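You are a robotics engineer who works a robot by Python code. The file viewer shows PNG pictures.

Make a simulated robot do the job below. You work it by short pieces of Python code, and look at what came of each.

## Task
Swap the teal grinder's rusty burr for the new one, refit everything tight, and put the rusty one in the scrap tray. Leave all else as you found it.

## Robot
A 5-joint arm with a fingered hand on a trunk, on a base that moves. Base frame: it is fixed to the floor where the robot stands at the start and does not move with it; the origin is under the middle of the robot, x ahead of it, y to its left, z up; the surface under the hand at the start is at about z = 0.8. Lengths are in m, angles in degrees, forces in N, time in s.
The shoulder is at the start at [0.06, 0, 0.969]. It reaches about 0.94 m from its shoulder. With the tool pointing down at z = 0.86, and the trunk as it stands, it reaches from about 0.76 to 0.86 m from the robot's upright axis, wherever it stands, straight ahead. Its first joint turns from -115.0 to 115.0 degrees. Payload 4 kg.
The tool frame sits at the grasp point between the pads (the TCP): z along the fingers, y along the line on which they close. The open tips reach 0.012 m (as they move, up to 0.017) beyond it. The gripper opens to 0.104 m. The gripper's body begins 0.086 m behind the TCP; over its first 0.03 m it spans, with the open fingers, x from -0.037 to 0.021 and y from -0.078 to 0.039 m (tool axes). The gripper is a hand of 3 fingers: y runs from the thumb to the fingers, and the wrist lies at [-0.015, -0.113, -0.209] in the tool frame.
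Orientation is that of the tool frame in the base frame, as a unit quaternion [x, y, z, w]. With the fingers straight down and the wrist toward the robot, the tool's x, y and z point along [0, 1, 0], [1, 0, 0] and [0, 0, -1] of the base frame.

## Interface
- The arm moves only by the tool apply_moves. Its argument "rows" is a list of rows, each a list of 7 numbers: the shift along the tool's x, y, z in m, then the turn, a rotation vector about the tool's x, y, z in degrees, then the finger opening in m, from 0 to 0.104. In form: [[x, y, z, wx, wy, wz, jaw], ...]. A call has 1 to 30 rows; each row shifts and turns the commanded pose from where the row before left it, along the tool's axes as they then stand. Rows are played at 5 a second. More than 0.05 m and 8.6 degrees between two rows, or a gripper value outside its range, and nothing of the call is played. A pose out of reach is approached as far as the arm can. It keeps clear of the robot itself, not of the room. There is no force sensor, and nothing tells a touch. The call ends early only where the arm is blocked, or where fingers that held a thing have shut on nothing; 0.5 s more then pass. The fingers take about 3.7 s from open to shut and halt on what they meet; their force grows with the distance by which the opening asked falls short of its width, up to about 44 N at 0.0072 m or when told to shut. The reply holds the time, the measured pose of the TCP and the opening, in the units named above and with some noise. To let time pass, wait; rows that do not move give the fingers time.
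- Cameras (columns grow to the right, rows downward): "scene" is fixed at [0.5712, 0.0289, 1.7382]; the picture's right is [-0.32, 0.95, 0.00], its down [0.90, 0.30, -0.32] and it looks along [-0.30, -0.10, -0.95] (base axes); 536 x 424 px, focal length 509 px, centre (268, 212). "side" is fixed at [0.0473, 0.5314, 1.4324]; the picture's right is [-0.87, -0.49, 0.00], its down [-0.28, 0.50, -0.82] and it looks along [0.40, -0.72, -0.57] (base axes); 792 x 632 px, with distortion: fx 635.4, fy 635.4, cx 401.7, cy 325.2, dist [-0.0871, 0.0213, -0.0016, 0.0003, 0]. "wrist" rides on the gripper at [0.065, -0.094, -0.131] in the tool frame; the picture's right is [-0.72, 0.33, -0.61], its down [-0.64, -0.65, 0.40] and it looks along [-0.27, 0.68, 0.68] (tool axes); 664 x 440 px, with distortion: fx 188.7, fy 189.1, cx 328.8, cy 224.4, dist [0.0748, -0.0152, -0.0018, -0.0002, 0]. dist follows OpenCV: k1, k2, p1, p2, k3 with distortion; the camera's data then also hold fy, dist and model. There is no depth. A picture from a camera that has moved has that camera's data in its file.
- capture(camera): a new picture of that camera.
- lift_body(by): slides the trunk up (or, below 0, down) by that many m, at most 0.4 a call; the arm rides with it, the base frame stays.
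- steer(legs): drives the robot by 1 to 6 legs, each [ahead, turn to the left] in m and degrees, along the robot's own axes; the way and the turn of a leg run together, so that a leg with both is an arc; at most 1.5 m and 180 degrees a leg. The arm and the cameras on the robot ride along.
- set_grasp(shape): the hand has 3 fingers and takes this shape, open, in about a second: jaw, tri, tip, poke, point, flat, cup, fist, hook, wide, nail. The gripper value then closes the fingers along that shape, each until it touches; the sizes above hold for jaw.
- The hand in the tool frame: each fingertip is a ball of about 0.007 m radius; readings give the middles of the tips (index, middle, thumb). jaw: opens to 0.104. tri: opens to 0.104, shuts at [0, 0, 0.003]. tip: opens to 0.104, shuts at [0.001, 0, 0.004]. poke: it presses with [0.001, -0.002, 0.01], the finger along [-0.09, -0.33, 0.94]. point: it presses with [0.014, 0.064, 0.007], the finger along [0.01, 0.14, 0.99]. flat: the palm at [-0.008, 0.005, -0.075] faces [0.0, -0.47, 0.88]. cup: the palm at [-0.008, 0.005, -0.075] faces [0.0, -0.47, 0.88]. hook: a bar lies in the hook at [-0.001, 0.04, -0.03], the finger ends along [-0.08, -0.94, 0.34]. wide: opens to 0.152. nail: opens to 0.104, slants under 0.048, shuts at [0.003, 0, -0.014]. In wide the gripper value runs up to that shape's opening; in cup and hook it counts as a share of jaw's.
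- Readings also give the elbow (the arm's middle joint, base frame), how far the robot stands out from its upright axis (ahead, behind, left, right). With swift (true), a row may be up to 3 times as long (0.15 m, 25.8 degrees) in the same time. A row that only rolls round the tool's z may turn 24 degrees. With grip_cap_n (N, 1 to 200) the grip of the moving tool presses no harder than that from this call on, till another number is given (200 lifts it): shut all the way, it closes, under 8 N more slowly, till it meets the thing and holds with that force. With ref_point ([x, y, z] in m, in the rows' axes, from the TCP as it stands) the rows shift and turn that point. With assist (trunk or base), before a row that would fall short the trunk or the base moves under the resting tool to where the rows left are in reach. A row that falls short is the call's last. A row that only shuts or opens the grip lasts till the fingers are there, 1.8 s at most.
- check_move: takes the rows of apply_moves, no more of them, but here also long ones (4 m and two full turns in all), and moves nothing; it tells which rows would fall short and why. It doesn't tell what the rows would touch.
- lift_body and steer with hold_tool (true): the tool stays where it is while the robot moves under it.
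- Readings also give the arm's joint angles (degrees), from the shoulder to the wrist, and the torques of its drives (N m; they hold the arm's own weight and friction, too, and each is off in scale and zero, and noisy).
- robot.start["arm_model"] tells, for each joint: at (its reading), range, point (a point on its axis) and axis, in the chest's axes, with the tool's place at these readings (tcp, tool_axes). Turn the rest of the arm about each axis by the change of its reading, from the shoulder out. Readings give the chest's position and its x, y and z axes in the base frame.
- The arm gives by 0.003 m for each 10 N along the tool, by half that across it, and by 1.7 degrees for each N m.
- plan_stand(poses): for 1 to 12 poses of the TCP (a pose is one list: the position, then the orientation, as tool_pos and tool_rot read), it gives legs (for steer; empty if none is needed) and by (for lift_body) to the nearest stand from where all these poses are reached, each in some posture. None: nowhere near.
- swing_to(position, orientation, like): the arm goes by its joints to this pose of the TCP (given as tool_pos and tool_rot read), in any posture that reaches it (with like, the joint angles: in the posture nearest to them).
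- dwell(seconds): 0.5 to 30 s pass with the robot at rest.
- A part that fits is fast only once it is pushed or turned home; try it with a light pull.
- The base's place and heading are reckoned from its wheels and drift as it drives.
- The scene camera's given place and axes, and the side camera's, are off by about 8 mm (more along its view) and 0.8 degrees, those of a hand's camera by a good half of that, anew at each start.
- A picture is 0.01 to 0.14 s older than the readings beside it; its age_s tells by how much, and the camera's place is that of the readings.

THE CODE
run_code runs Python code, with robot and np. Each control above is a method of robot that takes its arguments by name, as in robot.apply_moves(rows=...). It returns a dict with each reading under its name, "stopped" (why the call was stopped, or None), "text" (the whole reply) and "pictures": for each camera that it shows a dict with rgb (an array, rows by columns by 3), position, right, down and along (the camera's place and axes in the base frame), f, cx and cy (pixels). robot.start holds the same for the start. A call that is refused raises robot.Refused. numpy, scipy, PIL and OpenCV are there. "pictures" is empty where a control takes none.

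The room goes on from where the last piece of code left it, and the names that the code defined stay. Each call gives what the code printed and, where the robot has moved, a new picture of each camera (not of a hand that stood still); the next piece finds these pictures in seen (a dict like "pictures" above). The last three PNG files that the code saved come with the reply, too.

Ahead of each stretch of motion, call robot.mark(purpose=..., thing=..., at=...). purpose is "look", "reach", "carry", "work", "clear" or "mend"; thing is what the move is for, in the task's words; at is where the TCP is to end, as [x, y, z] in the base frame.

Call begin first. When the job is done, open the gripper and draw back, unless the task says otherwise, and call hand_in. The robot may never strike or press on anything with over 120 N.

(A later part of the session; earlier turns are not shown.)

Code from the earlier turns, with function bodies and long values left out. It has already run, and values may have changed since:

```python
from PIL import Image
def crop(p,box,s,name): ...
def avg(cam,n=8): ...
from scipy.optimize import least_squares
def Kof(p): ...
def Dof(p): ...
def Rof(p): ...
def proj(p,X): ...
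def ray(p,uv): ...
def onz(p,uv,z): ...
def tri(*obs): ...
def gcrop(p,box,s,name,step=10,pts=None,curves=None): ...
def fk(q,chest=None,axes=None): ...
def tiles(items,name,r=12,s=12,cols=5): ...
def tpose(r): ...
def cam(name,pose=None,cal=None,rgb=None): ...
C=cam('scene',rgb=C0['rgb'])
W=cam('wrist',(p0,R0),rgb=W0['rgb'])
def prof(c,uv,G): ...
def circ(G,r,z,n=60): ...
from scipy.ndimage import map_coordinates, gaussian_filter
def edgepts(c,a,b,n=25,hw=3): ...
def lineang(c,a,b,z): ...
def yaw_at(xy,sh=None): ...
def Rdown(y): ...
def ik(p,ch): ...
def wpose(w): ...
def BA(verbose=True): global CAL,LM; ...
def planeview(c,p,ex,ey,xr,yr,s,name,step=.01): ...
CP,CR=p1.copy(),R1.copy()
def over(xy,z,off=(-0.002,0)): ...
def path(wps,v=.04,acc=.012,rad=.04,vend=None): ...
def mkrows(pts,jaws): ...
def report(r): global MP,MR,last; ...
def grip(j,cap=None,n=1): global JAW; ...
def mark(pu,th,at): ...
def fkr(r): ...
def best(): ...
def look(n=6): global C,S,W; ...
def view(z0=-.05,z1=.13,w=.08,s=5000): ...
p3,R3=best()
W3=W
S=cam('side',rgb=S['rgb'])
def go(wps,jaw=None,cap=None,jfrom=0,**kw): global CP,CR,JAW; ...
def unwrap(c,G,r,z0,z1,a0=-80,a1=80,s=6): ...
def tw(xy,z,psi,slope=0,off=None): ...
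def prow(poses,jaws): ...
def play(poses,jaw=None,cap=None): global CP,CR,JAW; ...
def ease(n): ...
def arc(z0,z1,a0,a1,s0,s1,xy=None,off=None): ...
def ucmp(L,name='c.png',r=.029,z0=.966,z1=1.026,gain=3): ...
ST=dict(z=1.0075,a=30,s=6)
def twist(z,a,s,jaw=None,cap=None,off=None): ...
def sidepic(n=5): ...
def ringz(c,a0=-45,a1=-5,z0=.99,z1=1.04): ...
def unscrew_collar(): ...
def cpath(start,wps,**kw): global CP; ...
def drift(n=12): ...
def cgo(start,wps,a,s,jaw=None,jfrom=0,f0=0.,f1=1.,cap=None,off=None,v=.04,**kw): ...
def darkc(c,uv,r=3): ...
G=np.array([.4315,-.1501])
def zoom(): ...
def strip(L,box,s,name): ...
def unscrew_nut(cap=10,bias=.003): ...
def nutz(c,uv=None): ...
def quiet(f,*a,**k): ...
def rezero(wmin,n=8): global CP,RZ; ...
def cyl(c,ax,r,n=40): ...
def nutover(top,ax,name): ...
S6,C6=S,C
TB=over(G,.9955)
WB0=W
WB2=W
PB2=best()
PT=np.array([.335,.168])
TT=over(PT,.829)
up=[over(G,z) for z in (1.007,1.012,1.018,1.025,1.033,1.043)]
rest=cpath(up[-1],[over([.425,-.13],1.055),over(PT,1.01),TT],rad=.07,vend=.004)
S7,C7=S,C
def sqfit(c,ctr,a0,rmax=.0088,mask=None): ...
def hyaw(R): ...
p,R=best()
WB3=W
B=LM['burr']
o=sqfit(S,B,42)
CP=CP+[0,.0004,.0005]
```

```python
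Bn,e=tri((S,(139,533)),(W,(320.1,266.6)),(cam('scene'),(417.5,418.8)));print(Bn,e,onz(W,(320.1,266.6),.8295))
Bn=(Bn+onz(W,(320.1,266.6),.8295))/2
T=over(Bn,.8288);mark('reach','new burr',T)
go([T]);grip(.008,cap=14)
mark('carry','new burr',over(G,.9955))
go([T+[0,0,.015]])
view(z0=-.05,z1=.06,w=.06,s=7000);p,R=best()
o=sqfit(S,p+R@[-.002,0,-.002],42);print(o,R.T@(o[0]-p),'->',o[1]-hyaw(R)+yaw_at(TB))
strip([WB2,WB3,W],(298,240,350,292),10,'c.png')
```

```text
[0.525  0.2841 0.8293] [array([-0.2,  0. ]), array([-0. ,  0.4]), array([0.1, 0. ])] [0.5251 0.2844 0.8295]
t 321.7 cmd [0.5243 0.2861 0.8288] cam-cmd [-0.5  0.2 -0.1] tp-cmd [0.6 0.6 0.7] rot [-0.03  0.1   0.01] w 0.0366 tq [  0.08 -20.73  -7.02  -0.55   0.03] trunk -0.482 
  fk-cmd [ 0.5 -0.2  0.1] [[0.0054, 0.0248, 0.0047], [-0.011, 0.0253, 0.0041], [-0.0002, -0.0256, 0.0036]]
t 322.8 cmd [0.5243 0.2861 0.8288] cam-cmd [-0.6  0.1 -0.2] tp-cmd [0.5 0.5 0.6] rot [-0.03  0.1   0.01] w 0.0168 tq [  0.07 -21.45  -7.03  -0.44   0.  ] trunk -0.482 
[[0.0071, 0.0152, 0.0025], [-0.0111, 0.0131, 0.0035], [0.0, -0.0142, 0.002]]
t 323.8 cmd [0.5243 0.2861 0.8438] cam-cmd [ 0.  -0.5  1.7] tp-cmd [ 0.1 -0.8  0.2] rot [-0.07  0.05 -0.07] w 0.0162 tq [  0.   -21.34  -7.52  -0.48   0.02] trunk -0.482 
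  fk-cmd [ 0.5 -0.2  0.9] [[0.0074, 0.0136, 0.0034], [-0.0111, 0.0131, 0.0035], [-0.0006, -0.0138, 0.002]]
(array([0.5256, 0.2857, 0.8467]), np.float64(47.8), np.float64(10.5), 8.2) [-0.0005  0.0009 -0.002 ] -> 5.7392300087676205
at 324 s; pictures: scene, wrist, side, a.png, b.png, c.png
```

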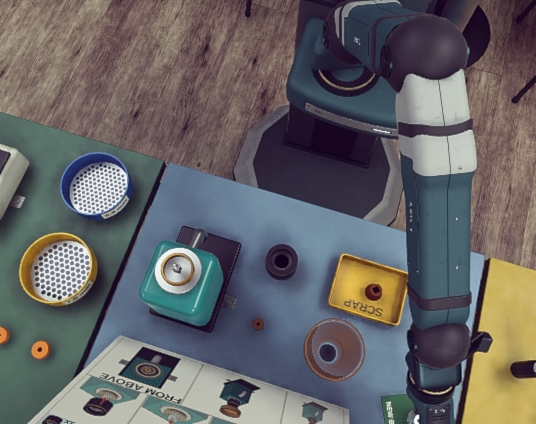

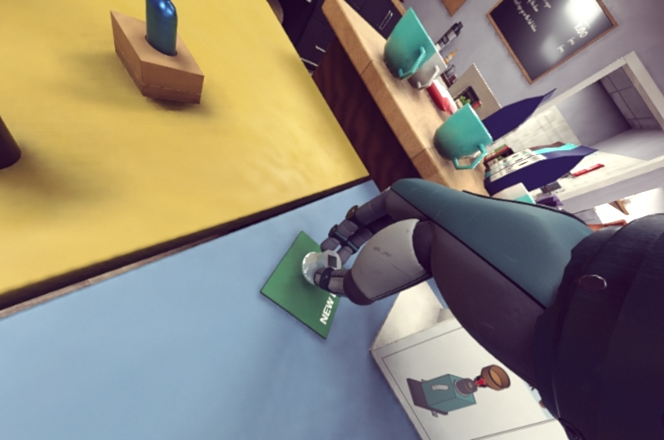

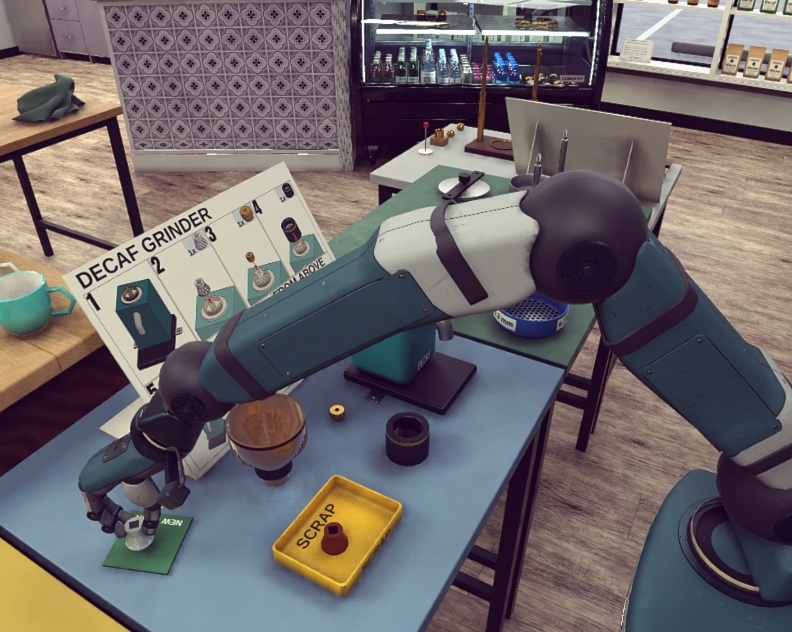

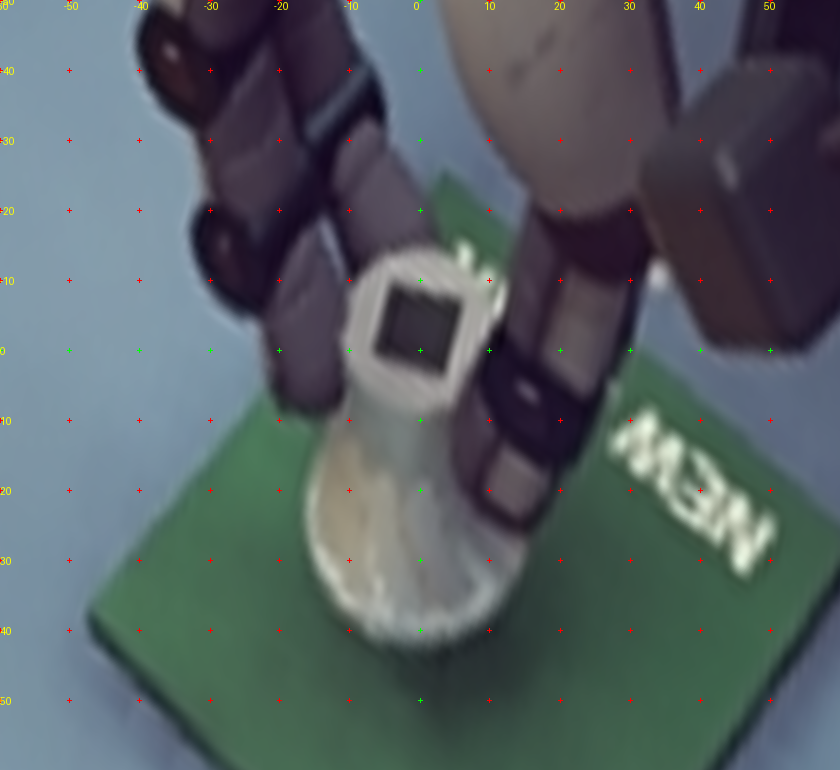

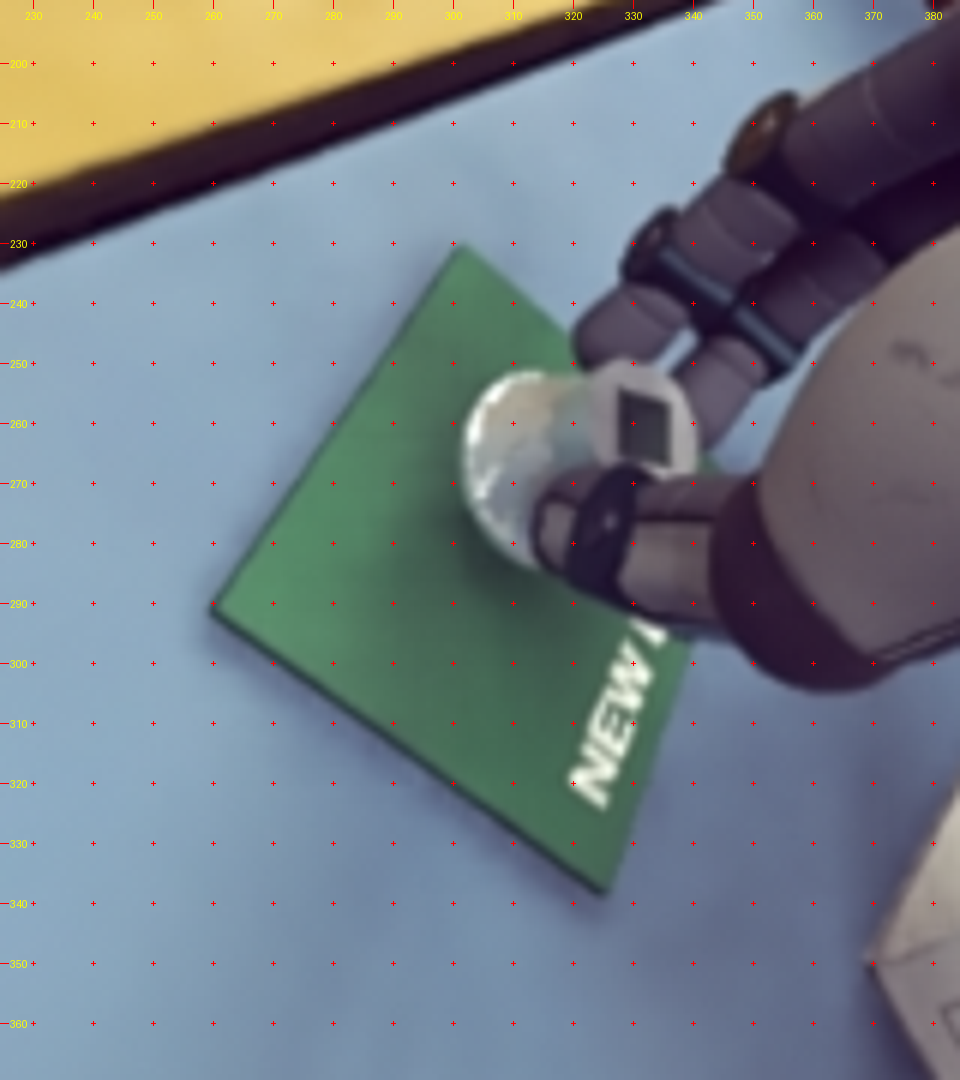

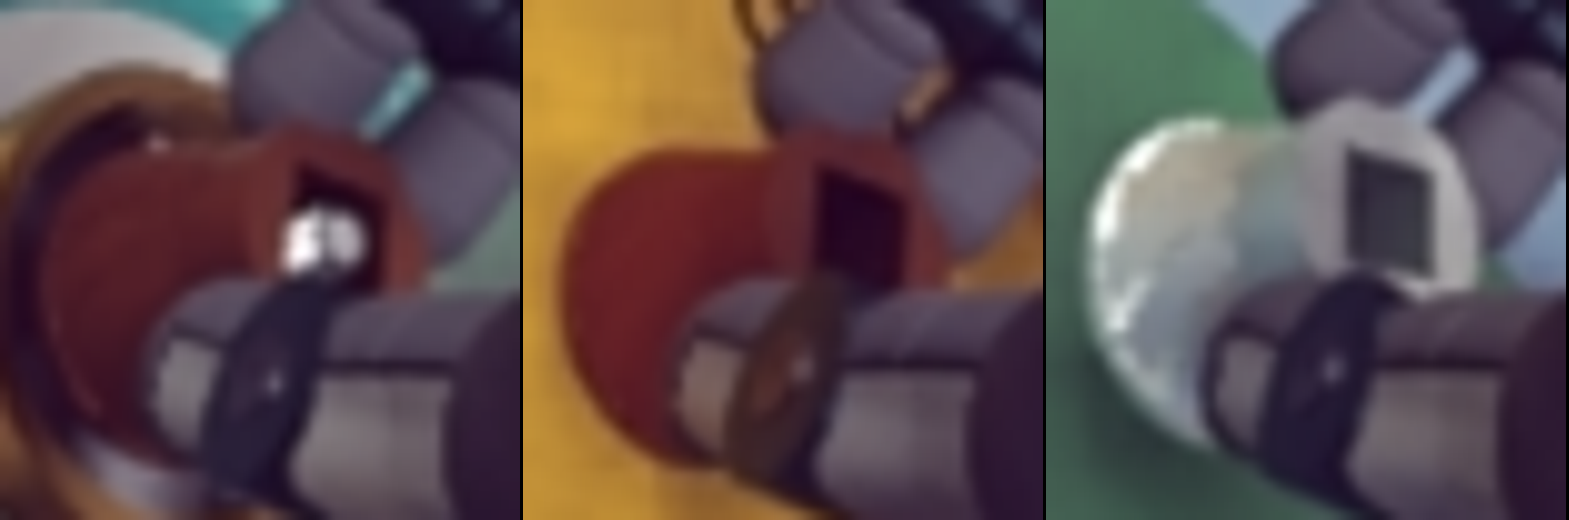

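```python
def circedges(c,ctr,ax,r,sel,hw=2.5,n=72):
    X=cyl(np.array(ctr,float),np.array(ax,float),r,n+1);uv=proj(c,X);out=[];im=c['rgb'].astype(float);s=np.arange(-hw,hw+.01,.1);m=uv.mean(0)
    for i in range(n):
        t=uv[i+1]-uv[i-1 if i else n-1];nn=np.array([-t[1],t[0]])/np.linalg.norm(t)
        if not sel(uv[i],uv[i]-m): continue
        q=uv[i]+s[:,None]*nn
        v=np.array([map_coordinates(im[...,k],[q[:,1],q[:,0]],order=1) for k in range(3)]).T
        g=np.linalg.norm(gaussian_filter(v,(4,0),order=(1,0),mode='nearest'),axis=1);out.append(q[np.argmax(g)])
    return np.array(out)
def circres(c,uv,ctr,ax,r):
    ax=np.array(ax)/np.linalg.norm(ax);D=np.array([ray(c,u) for u in uv]);t=((ctr-c['position'])@ax)/(D@ax)
    return (np.linalg.norm(c['position']+D*t[:,None]-ctr,axis=1)-r)*1000
p,R=best();top0=p+R@[-.001,.0009,-.002]
ow=sqfit(W,top0,47,rmax=.008);print(ow)
top,e=tri((S,proj(S,o[0])[0]),(W,proj(W,ow[0])[0]));print('top tool',R.T@(top-p),e)
bot=top-[0,0,.026];up=[0,0,1.]
eS=circedges(S,bot,up,.016,lambda u,d:(d[1]>-2 and d[0]<6) or d[1]>6,hw=1.5);eW=circedges(W,bot,up,.016,lambda u,d:u[0]<312,hw=1.8)
s=least_squares(lambda x:np.r_[circres(S,eS,x[:3],up,x[3]),circres(W,eW,x[:3],up,x[3])],[*bot,.016],loss='soft_l1',f_scale=.3,x_scale=.001)
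print('bot tool',R.T@(s.x[:3]-p),s.x[3],np.std(s.fun))
BT,BB=R.T@(top-p),R.T@(s.x[:3]-p);print('tilt',np.degrees((BB-BT)[:2]/(BB-BT)[2]))
gcrop(S,(115,508,165,558),14,'a.png',pts=eS,curves=[proj(S,cyl(s.x[:3],np.array(up),s.x[3])),proj(S,cyl(top,np.array(up),.011))])
gcrop(W,(295,240,350,295),13,'b.png',pts=eW,curves=[proj(W,cyl(s.x[:3],np.array(up),s.x[3])),proj(W,cyl(top,np.array(up),.011))])
planeview(S7,[*G,1.0],-np.cross([0,0,1],np.r_[G-S['position'][:2],0])/np.linalg.norm(G-S['position'][:2]),np.array([0,0,-1.]),(-.03,.03),(-.02,.04),12000,'c.png')
```

```text
(array([0.5262, 0.2851, 0.8467]), np.float64(49.6), np.float64(10.1), 23.7)
top tool [-0.0017  0.0019 -0.0006] [array([-0.1, -0.2]), array([-0.3,  0.1])]
bot tool [-0.0019  0.0024  0.0259] 0.0159539214526025 0.4494275336722925
tilt [-0.5095  1.0869]
at 324 s; pictures: a.png, b.png, c.png
```

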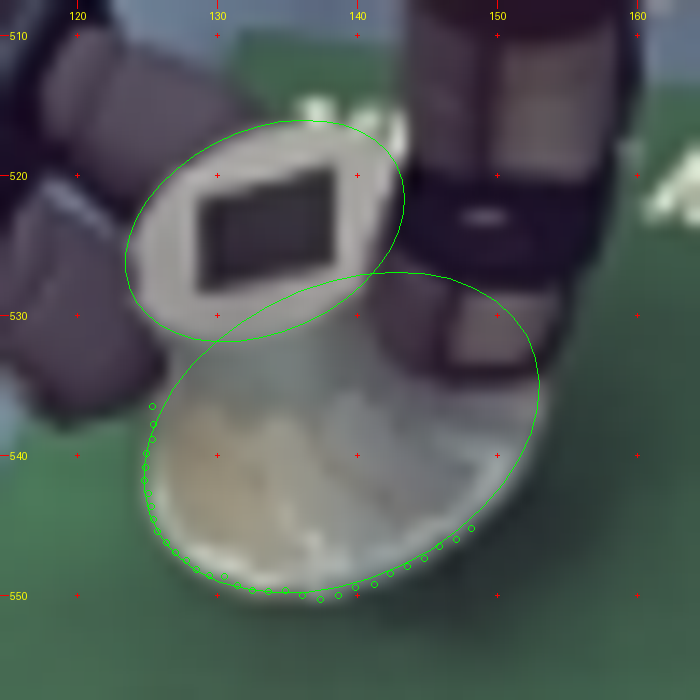

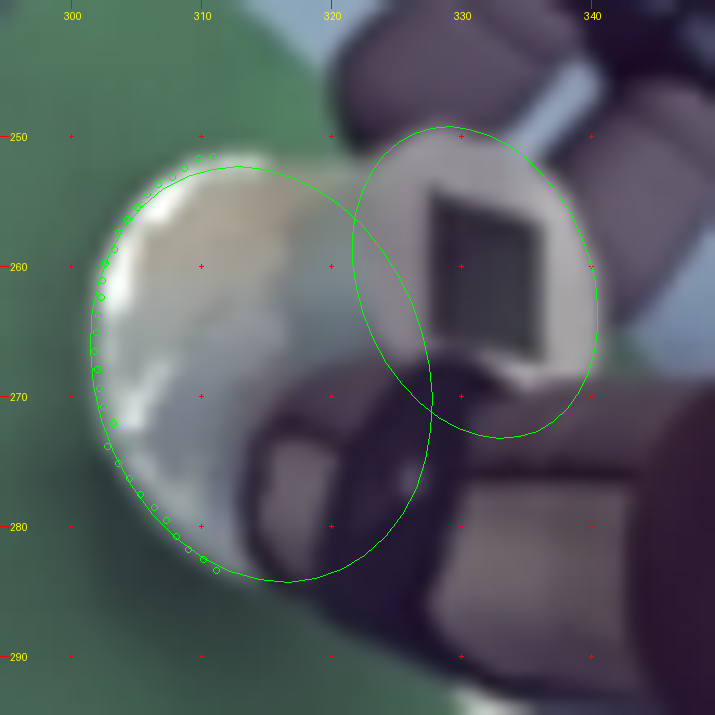

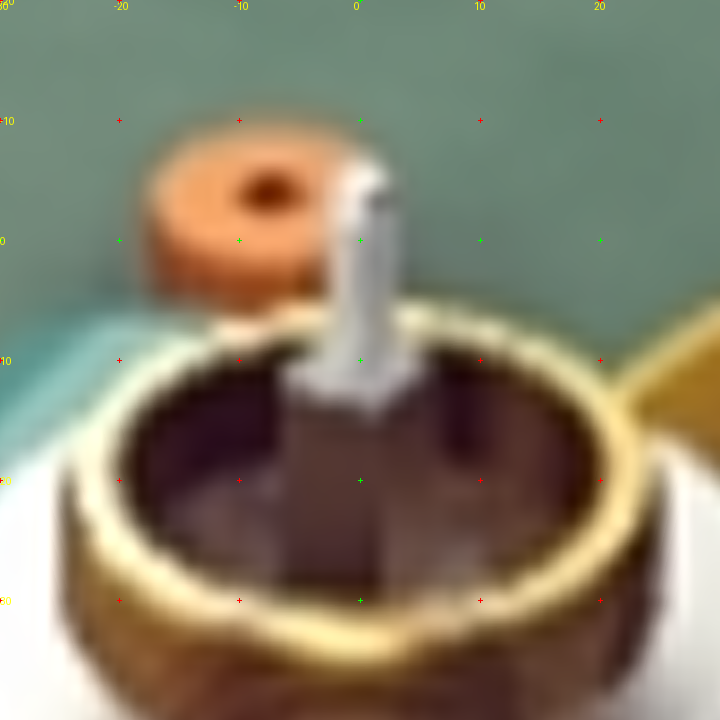

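```python
OB=np.array([-.0018,.0022,.026]);c0=CP+CR@OB;ST.update(z=CP[2],a=0,s=0)
mark('carry','new burr',tw(G,.9965,-1.5,0,OB)[0])
cgo([*c0[:2],CP[2]],[[.505,.27,.99],[*G,1.07],[*G,1.038]],-4.5,0,off=OB,rad=.07,vend=.006)
def burrcheck():
    global p,R
    zoom().save('a.png');p,R=best();bot=p+R@OB;ax=-R[:,2];top=p+R@BT
    print('bottom-G',(bot[:2]-G)*1000,bot[2])
    a=gcrop(S,(372,225,422,285),12,'/tmp/t.jpg',curves=[proj(S,cyl(bot,ax,.016)),proj(S,cyl(top,ax,.011)),proj(S,circ(G,.0247,.981))])
    b=gcrop(W,(275,240,345,310),720/70,'/tmp/t.jpg',curves=[proj(W,cyl(bot,ax,.016)),proj(W,cyl(top,ax,.011)),proj(W,circ(G,.0247,.981)),proj(W,circ(G,.036,.9695))])
    out=Image.new('RGB',(1330,720));out.paste(a,(0,0));out.paste(b,(605,0));out.save('b.png')
burrcheck()
```

```text
t 328.1 cmd [ 0.4296 -0.1489  1.0381] cam-cmd [ 1.7 -0.5  1.9] tp-cmd [0.8 0.1 0.1] rot [ 0.08 -0.01 -0.07] w 0.0156 tq [  0.34 -12.38  -7.87  -0.61  -0.01] trunk -0.482 
  fk-cmd [ 1.4 -0.1  0.6] [[0.0074, 0.0136, 0.0034], [-0.0102, 0.0136, 0.0035], [-0.0004, -0.0146, 0.0034]]
bottom-G [ 1.2802 -0.1411] 1.0127687757668138
at 328 s; pictures: scene, wrist, side, a.png, b.png
```

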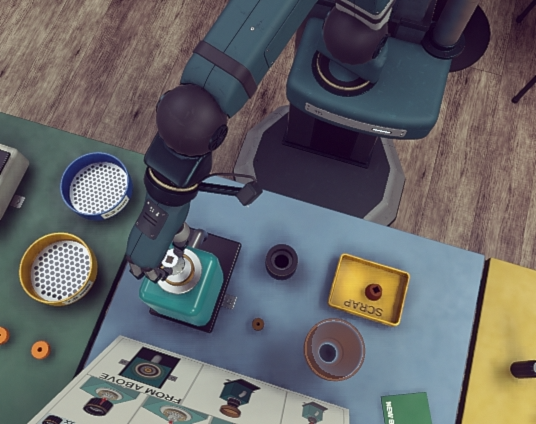

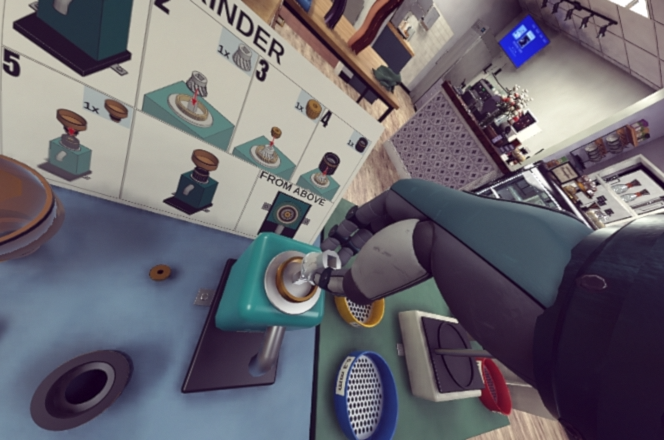

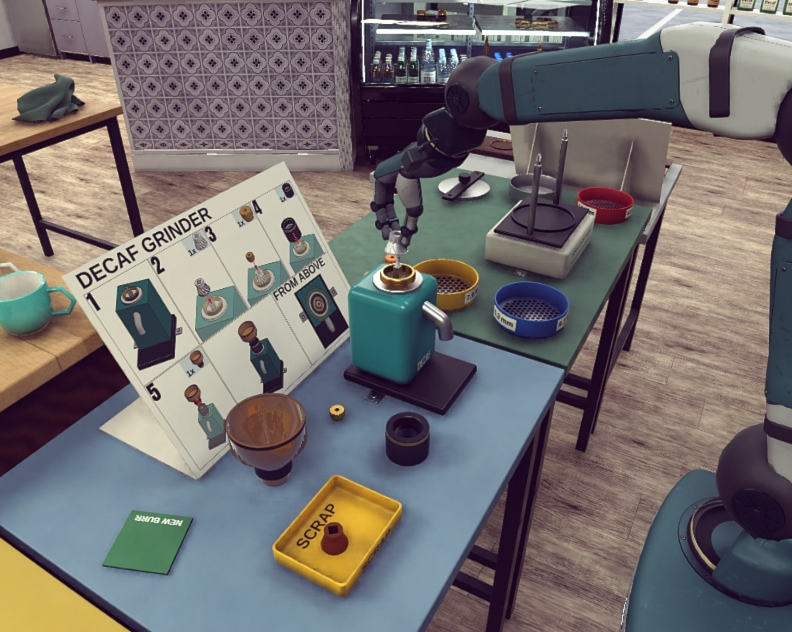

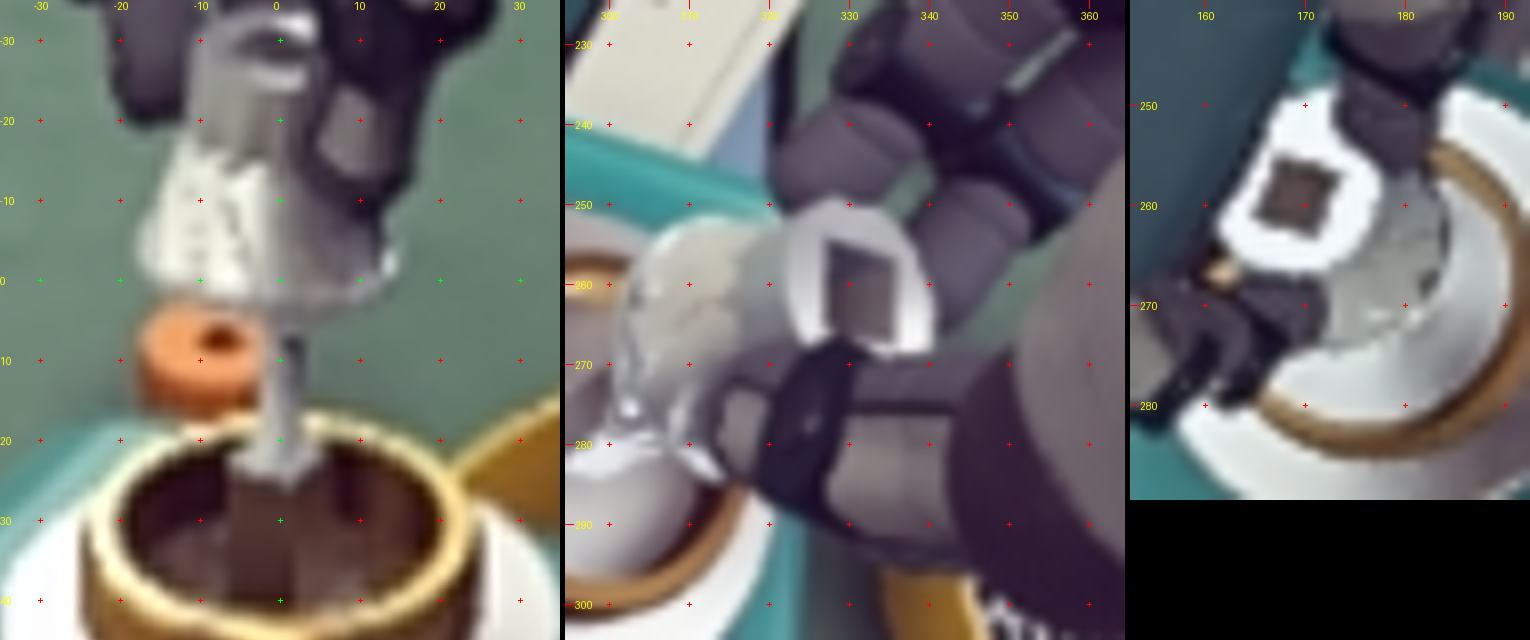

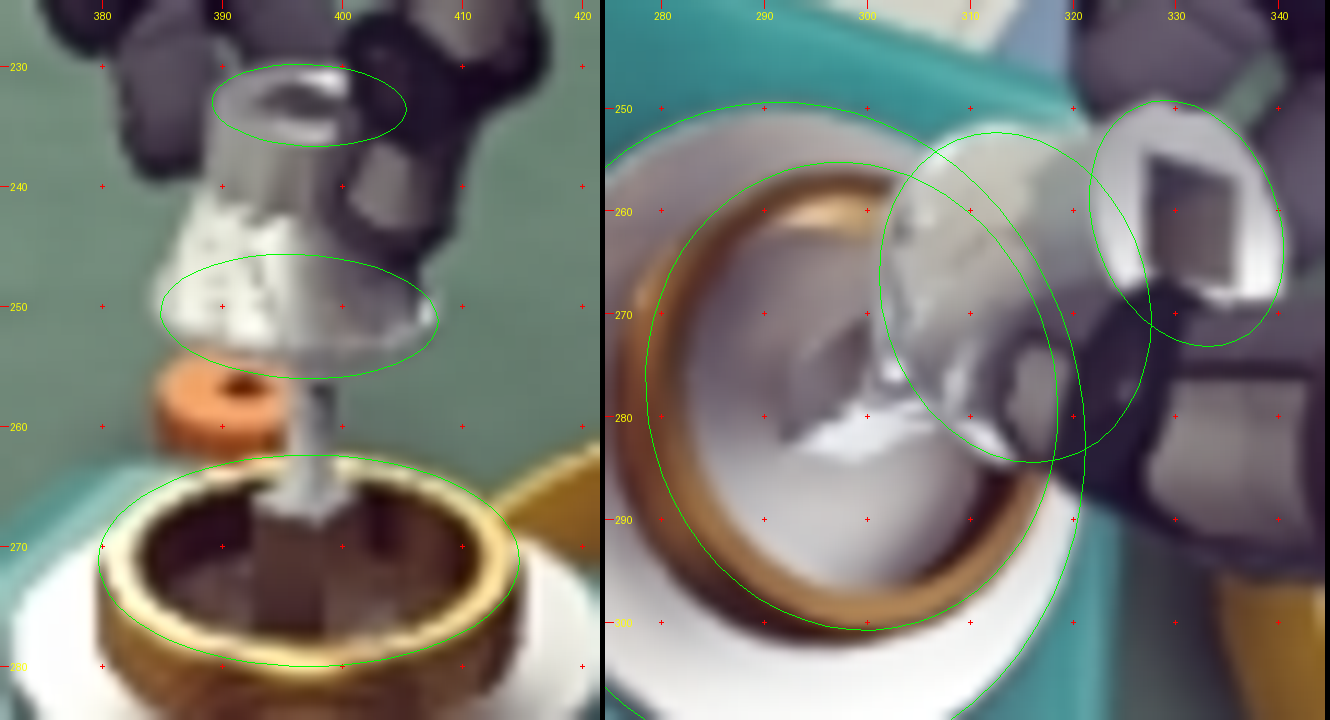

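```python
def burrmeas():
    p,R=best();top=p+R@BT;o=sqfit(C,top,0);print('scene top-G',(o[0][:2]-G)*1000,'model',(top[:2]-G)*1000,'ang',o[1:],'bottom-G by scene',(o[0][:2]+(R@(BB-BT))[:2]-G)*1000)
    eP=circedges(W,[*G,.9695],[0,0,1],.036,lambda u,d:(u[0]<300 and u[1]<275) or u[1]>295,hw=2)
    s=least_squares(lambda x:circres(W,eP,np.array([x[0],x[1],.9685]),[0,0,1],x[2]),[*G,.036],loss='soft_l1',f_scale=.3,x_scale=.001);print('plate by wrist -G',(s.x[:2]-G)*1000,s.x[2])
burrmeas()
print('old burr top in scene',)
e=circedges(C6,[*G,.9963],[0,0,1],.011,lambda u,d:True,hw=1.5);s=least_squares(lambda x:circres(C6,e,np.array([x[0],x[1],.9963]),[0,0,1],x[2]),[*G,.011],loss='soft_l1',f_scale=.3,x_scale=.001);print((s.x[:2]-G)*1000,s.x[2])
eP=circedges(WB0,[*G,.9695],[0,0,1],.036,lambda u,d:(u[0]<305 and u[1]<275) or (u[1]>298 and u[0]<315),hw=2)
s=least_squares(lambda x:circres(WB0,eP,np.array([x[0],x[1],.9685]),[0,0,1],x[2]),[*G,.036],loss='soft_l1',f_scale=.3,x_scale=.001);print('plate by wrist (old) -G',(s.x[:2]-G)*1000,s.x[2])
```

```text
scene top-G [ 0.3904 -0.9712] model [ 0.58   -1.2575] ang (np.float64(0.7), np.float64(9.9), 27.7) bottom-G by scene [ 1.271  -0.0651]
plate by wrist -G [ 0.3679 -0.5452] 0.03568255964148608
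old burr top in scene
[-0.1307 -0.0614] 0.011238270247836548
plate by wrist (old) -G [0.3465 0.5494] 0.03521863366779478
at 328 s; pictures: none, as the robot has not moved
```

```python
CP=CP+[.0013,.0002,.0007]
cgo([*G,1.038],[[*G,1.0175]],-4.5,0,off=OB,v=.007,acc=.004)
burrcheck();burrmeas()
```

```text
t 329.6 cmd [ 0.4296 -0.1489  1.0176] cam-cmd [-0.4 -1.2  0.8] tp-cmd [-1.6 -0.  -0.6] rot [ 0.12 -0.14 -0.04] w 0.0156 tq [ -0.01 -12.14  -7.63  -0.63   0.05] trunk -0.482 
  fk-cmd [-0.4 -0.6 -0.4] [[0.0074, 0.0136, 0.0034], [-0.0102, 0.0136, 0.0035], [-0.0005, -0.0153, 0.003]]
bottom-G [-0.6945 -0.6586] 0.9912821239997361
scene top-G [-1.4413 -1.9369] model [-1.3545 -1.7247] ang (np.float64(1.0), np.float64(9.8), 41.7) bottom-G by scene [-0.601  -1.0811]
plate by wrist -G [ 0.0624 -0.1336] 0.03562976558548026
at 330 s; pictures: scene, wrist, side, a.png, b.png
```

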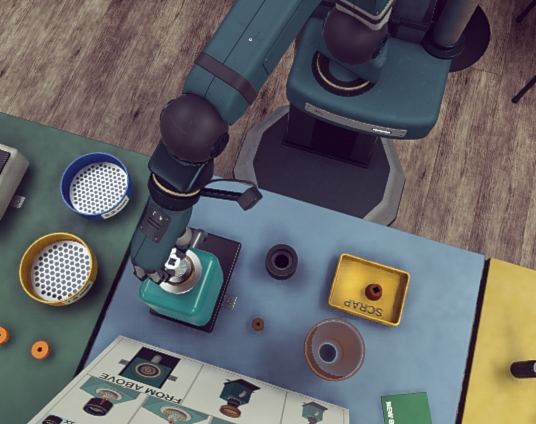

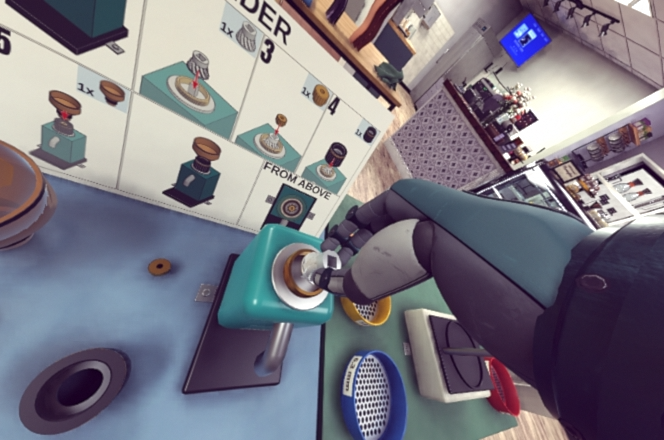

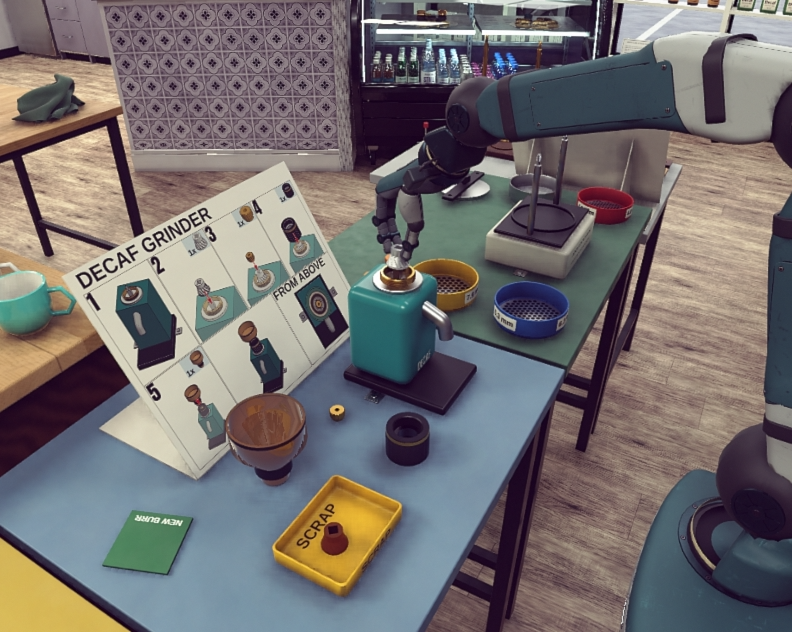

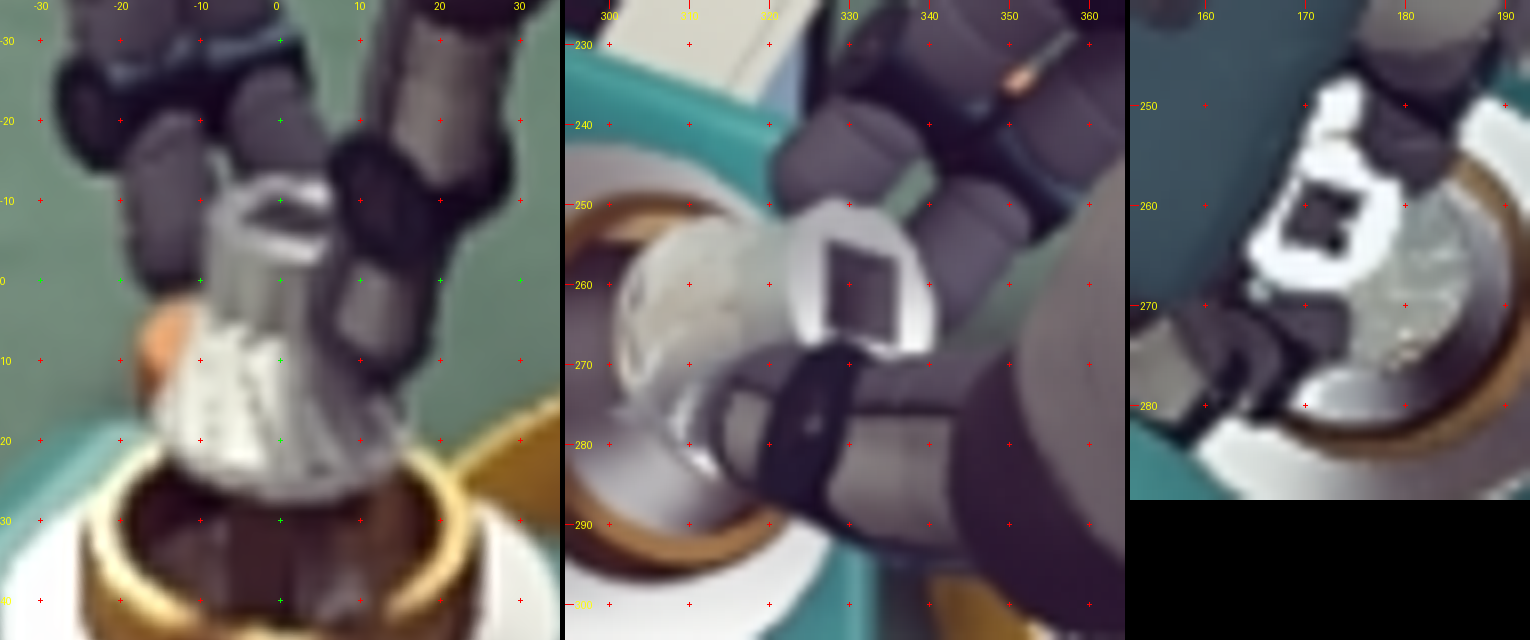

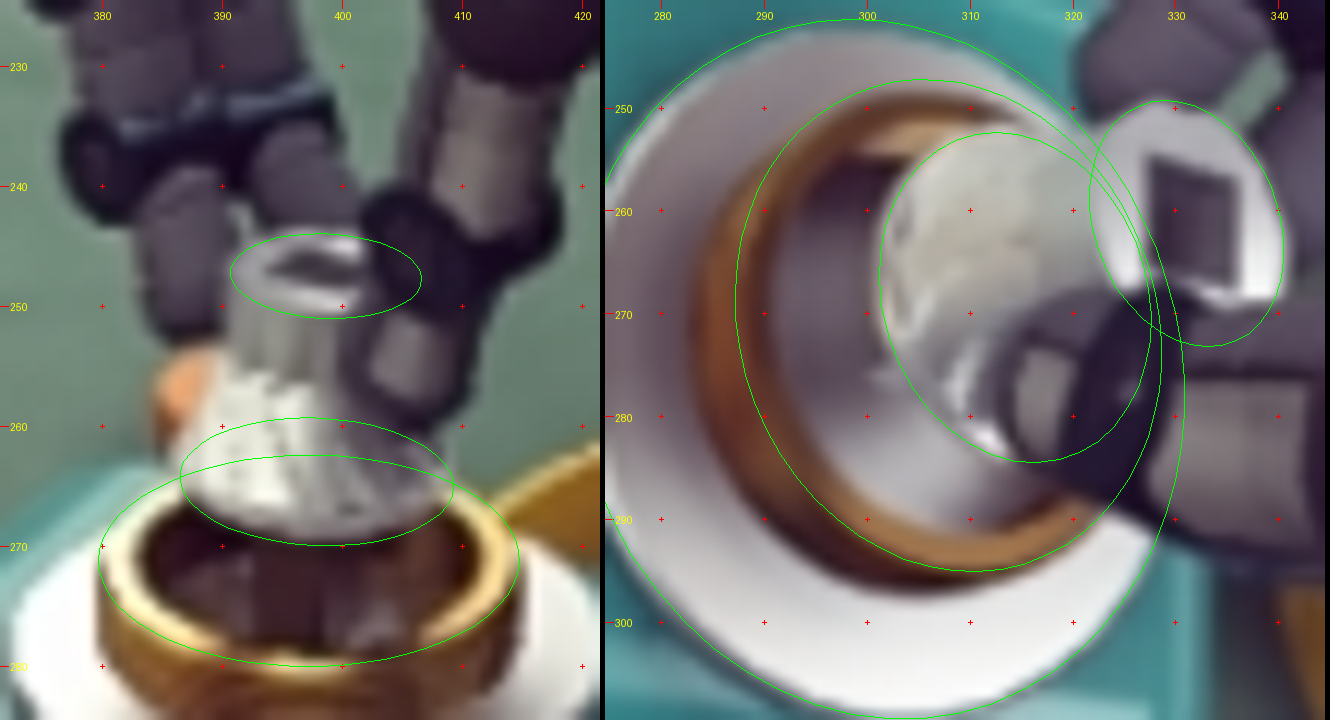

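```python
CP=CP+[-.00025,-.0006,-.0002]
play([tw(G,z,-4.5,0,OB) for z in (1.017,1.016,1.0145,1.013,1.011)]);ST['z']=1.011
burrcheck()
```

```text
t 330.9 cmd [ 0.4296 -0.1489  1.0111] cam-cmd [-0.1 -0.7  1.7] tp-cmd [-1.9 -2.1  1.4] rot [ 0.11 -0.05 -0.15] w 0.0161 tq [ -0.33 -10.84  -6.33  -0.27   0.02] trunk -0.482 
  fk-cmd [ 0.  -0.8  1.2] [[0.0074, 0.0136, 0.0034], [-0.0102, 0.0136, 0.0035], [0.0005, -0.0148, 0.0031]]
bottom-G [-0.4448 -1.0068] 0.9863364312507754
at 331 s; pictures: scene, wrist, side, a.png, b.png
```

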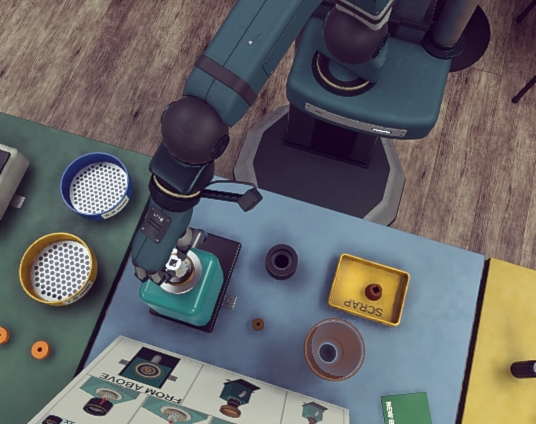

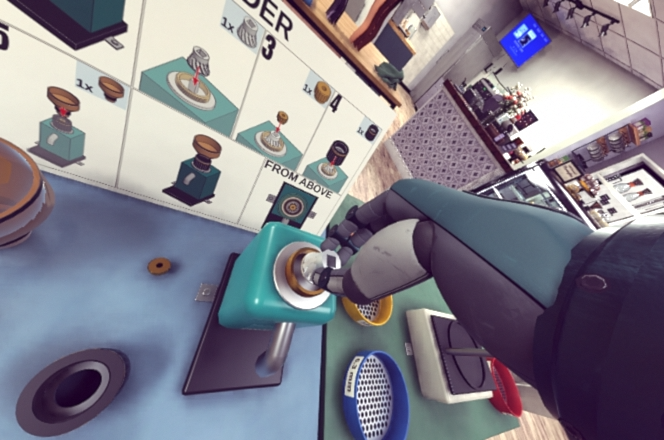

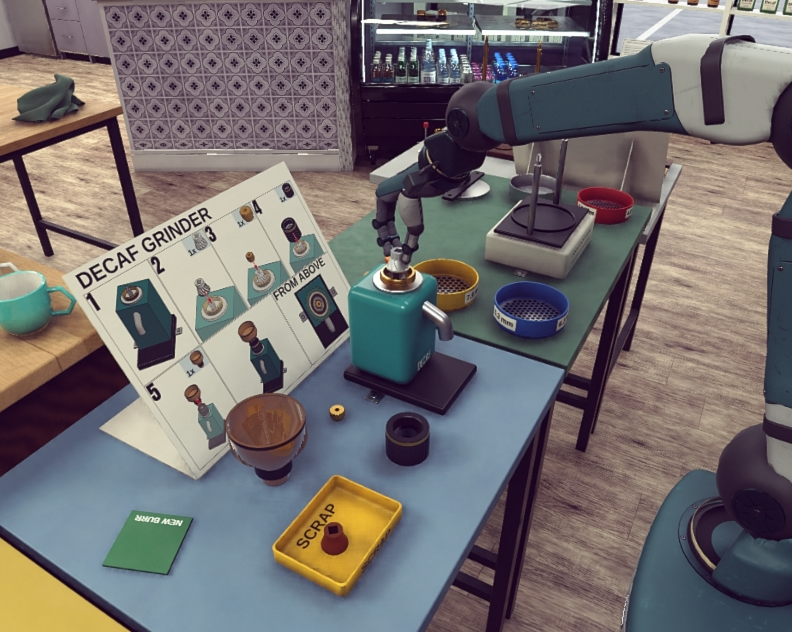

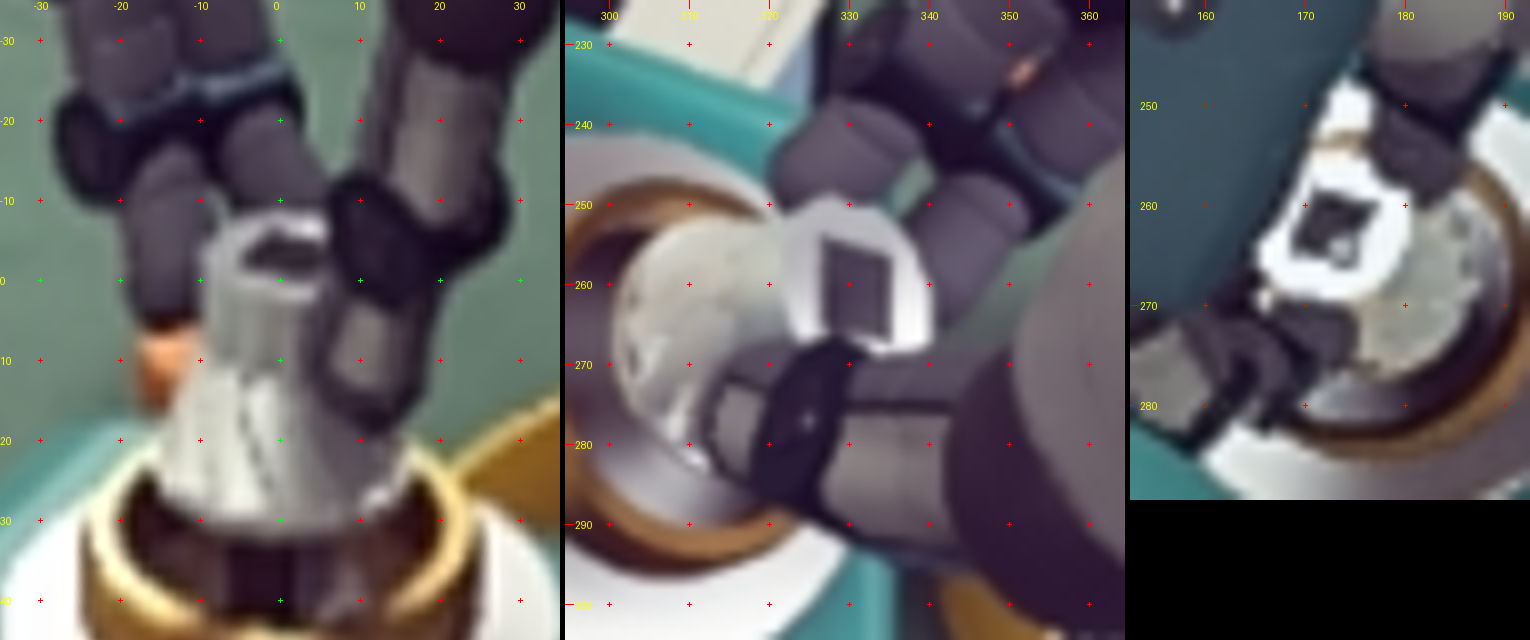

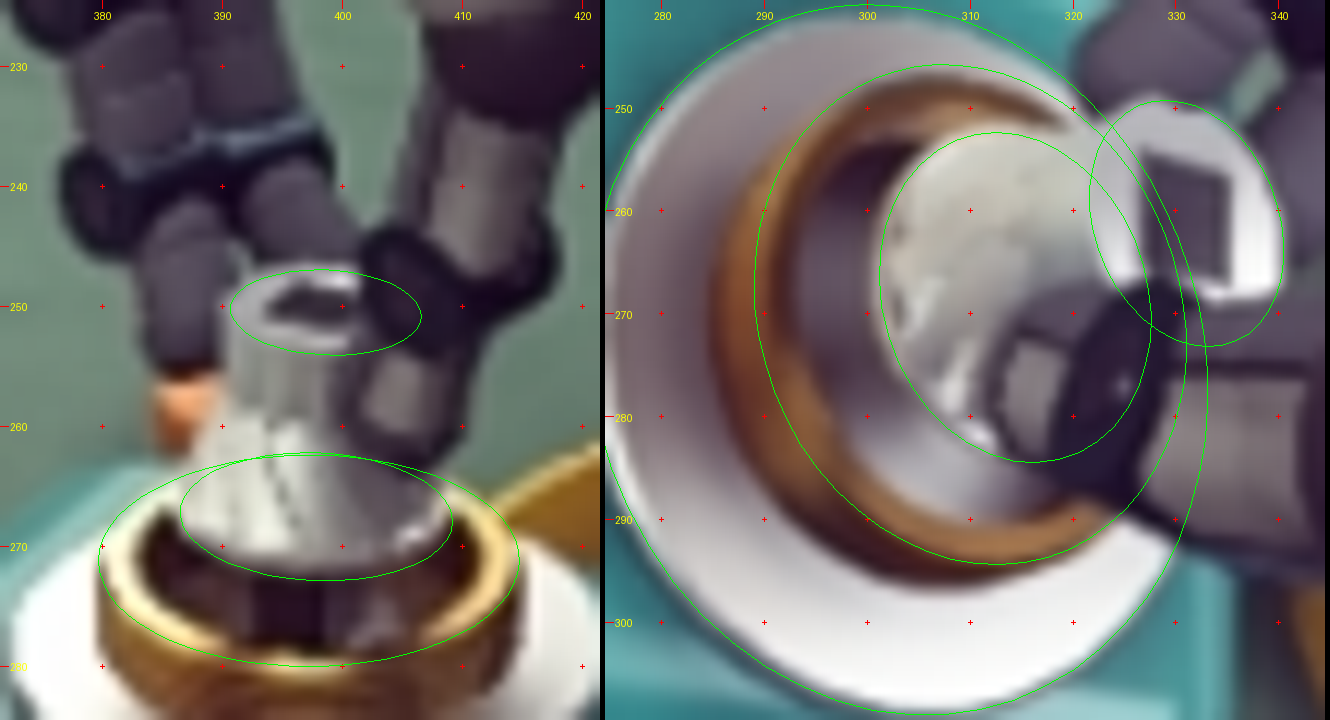

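```python
play([tw(G,z,a,0,OB) for z,a in ((1.011,-3.5),(1.011,-2.5),(1.0105,-1.5),(1.0095,-1.5),(1.008,-1.5))]);ST.update(z=1.008,a=-1.5)
burrcheck()
```

```text
t 332.1 cmd [ 0.4299 -0.1481  1.008 ] cam-cmd [ 0.2 -2.3  0.7] tp-cmd [-0.8 -0.8 -0.7] rot [-0.   -0.09 -0.17] w 0.0161 tq [ -1.16 -12.02  -6.41  -0.04   0.06] trunk -0.482 
  fk-cmd [-0.3 -0.7  0.9] [[0.0074, 0.0136, 0.0034], [-0.0102, 0.0136, 0.0035], [0.0005, -0.0148, 0.0031]]
bottom-G [-0.3029 -1.0985] 0.9825679785039748
at 332 s; pictures: scene, wrist, side, a.png, b.png
```

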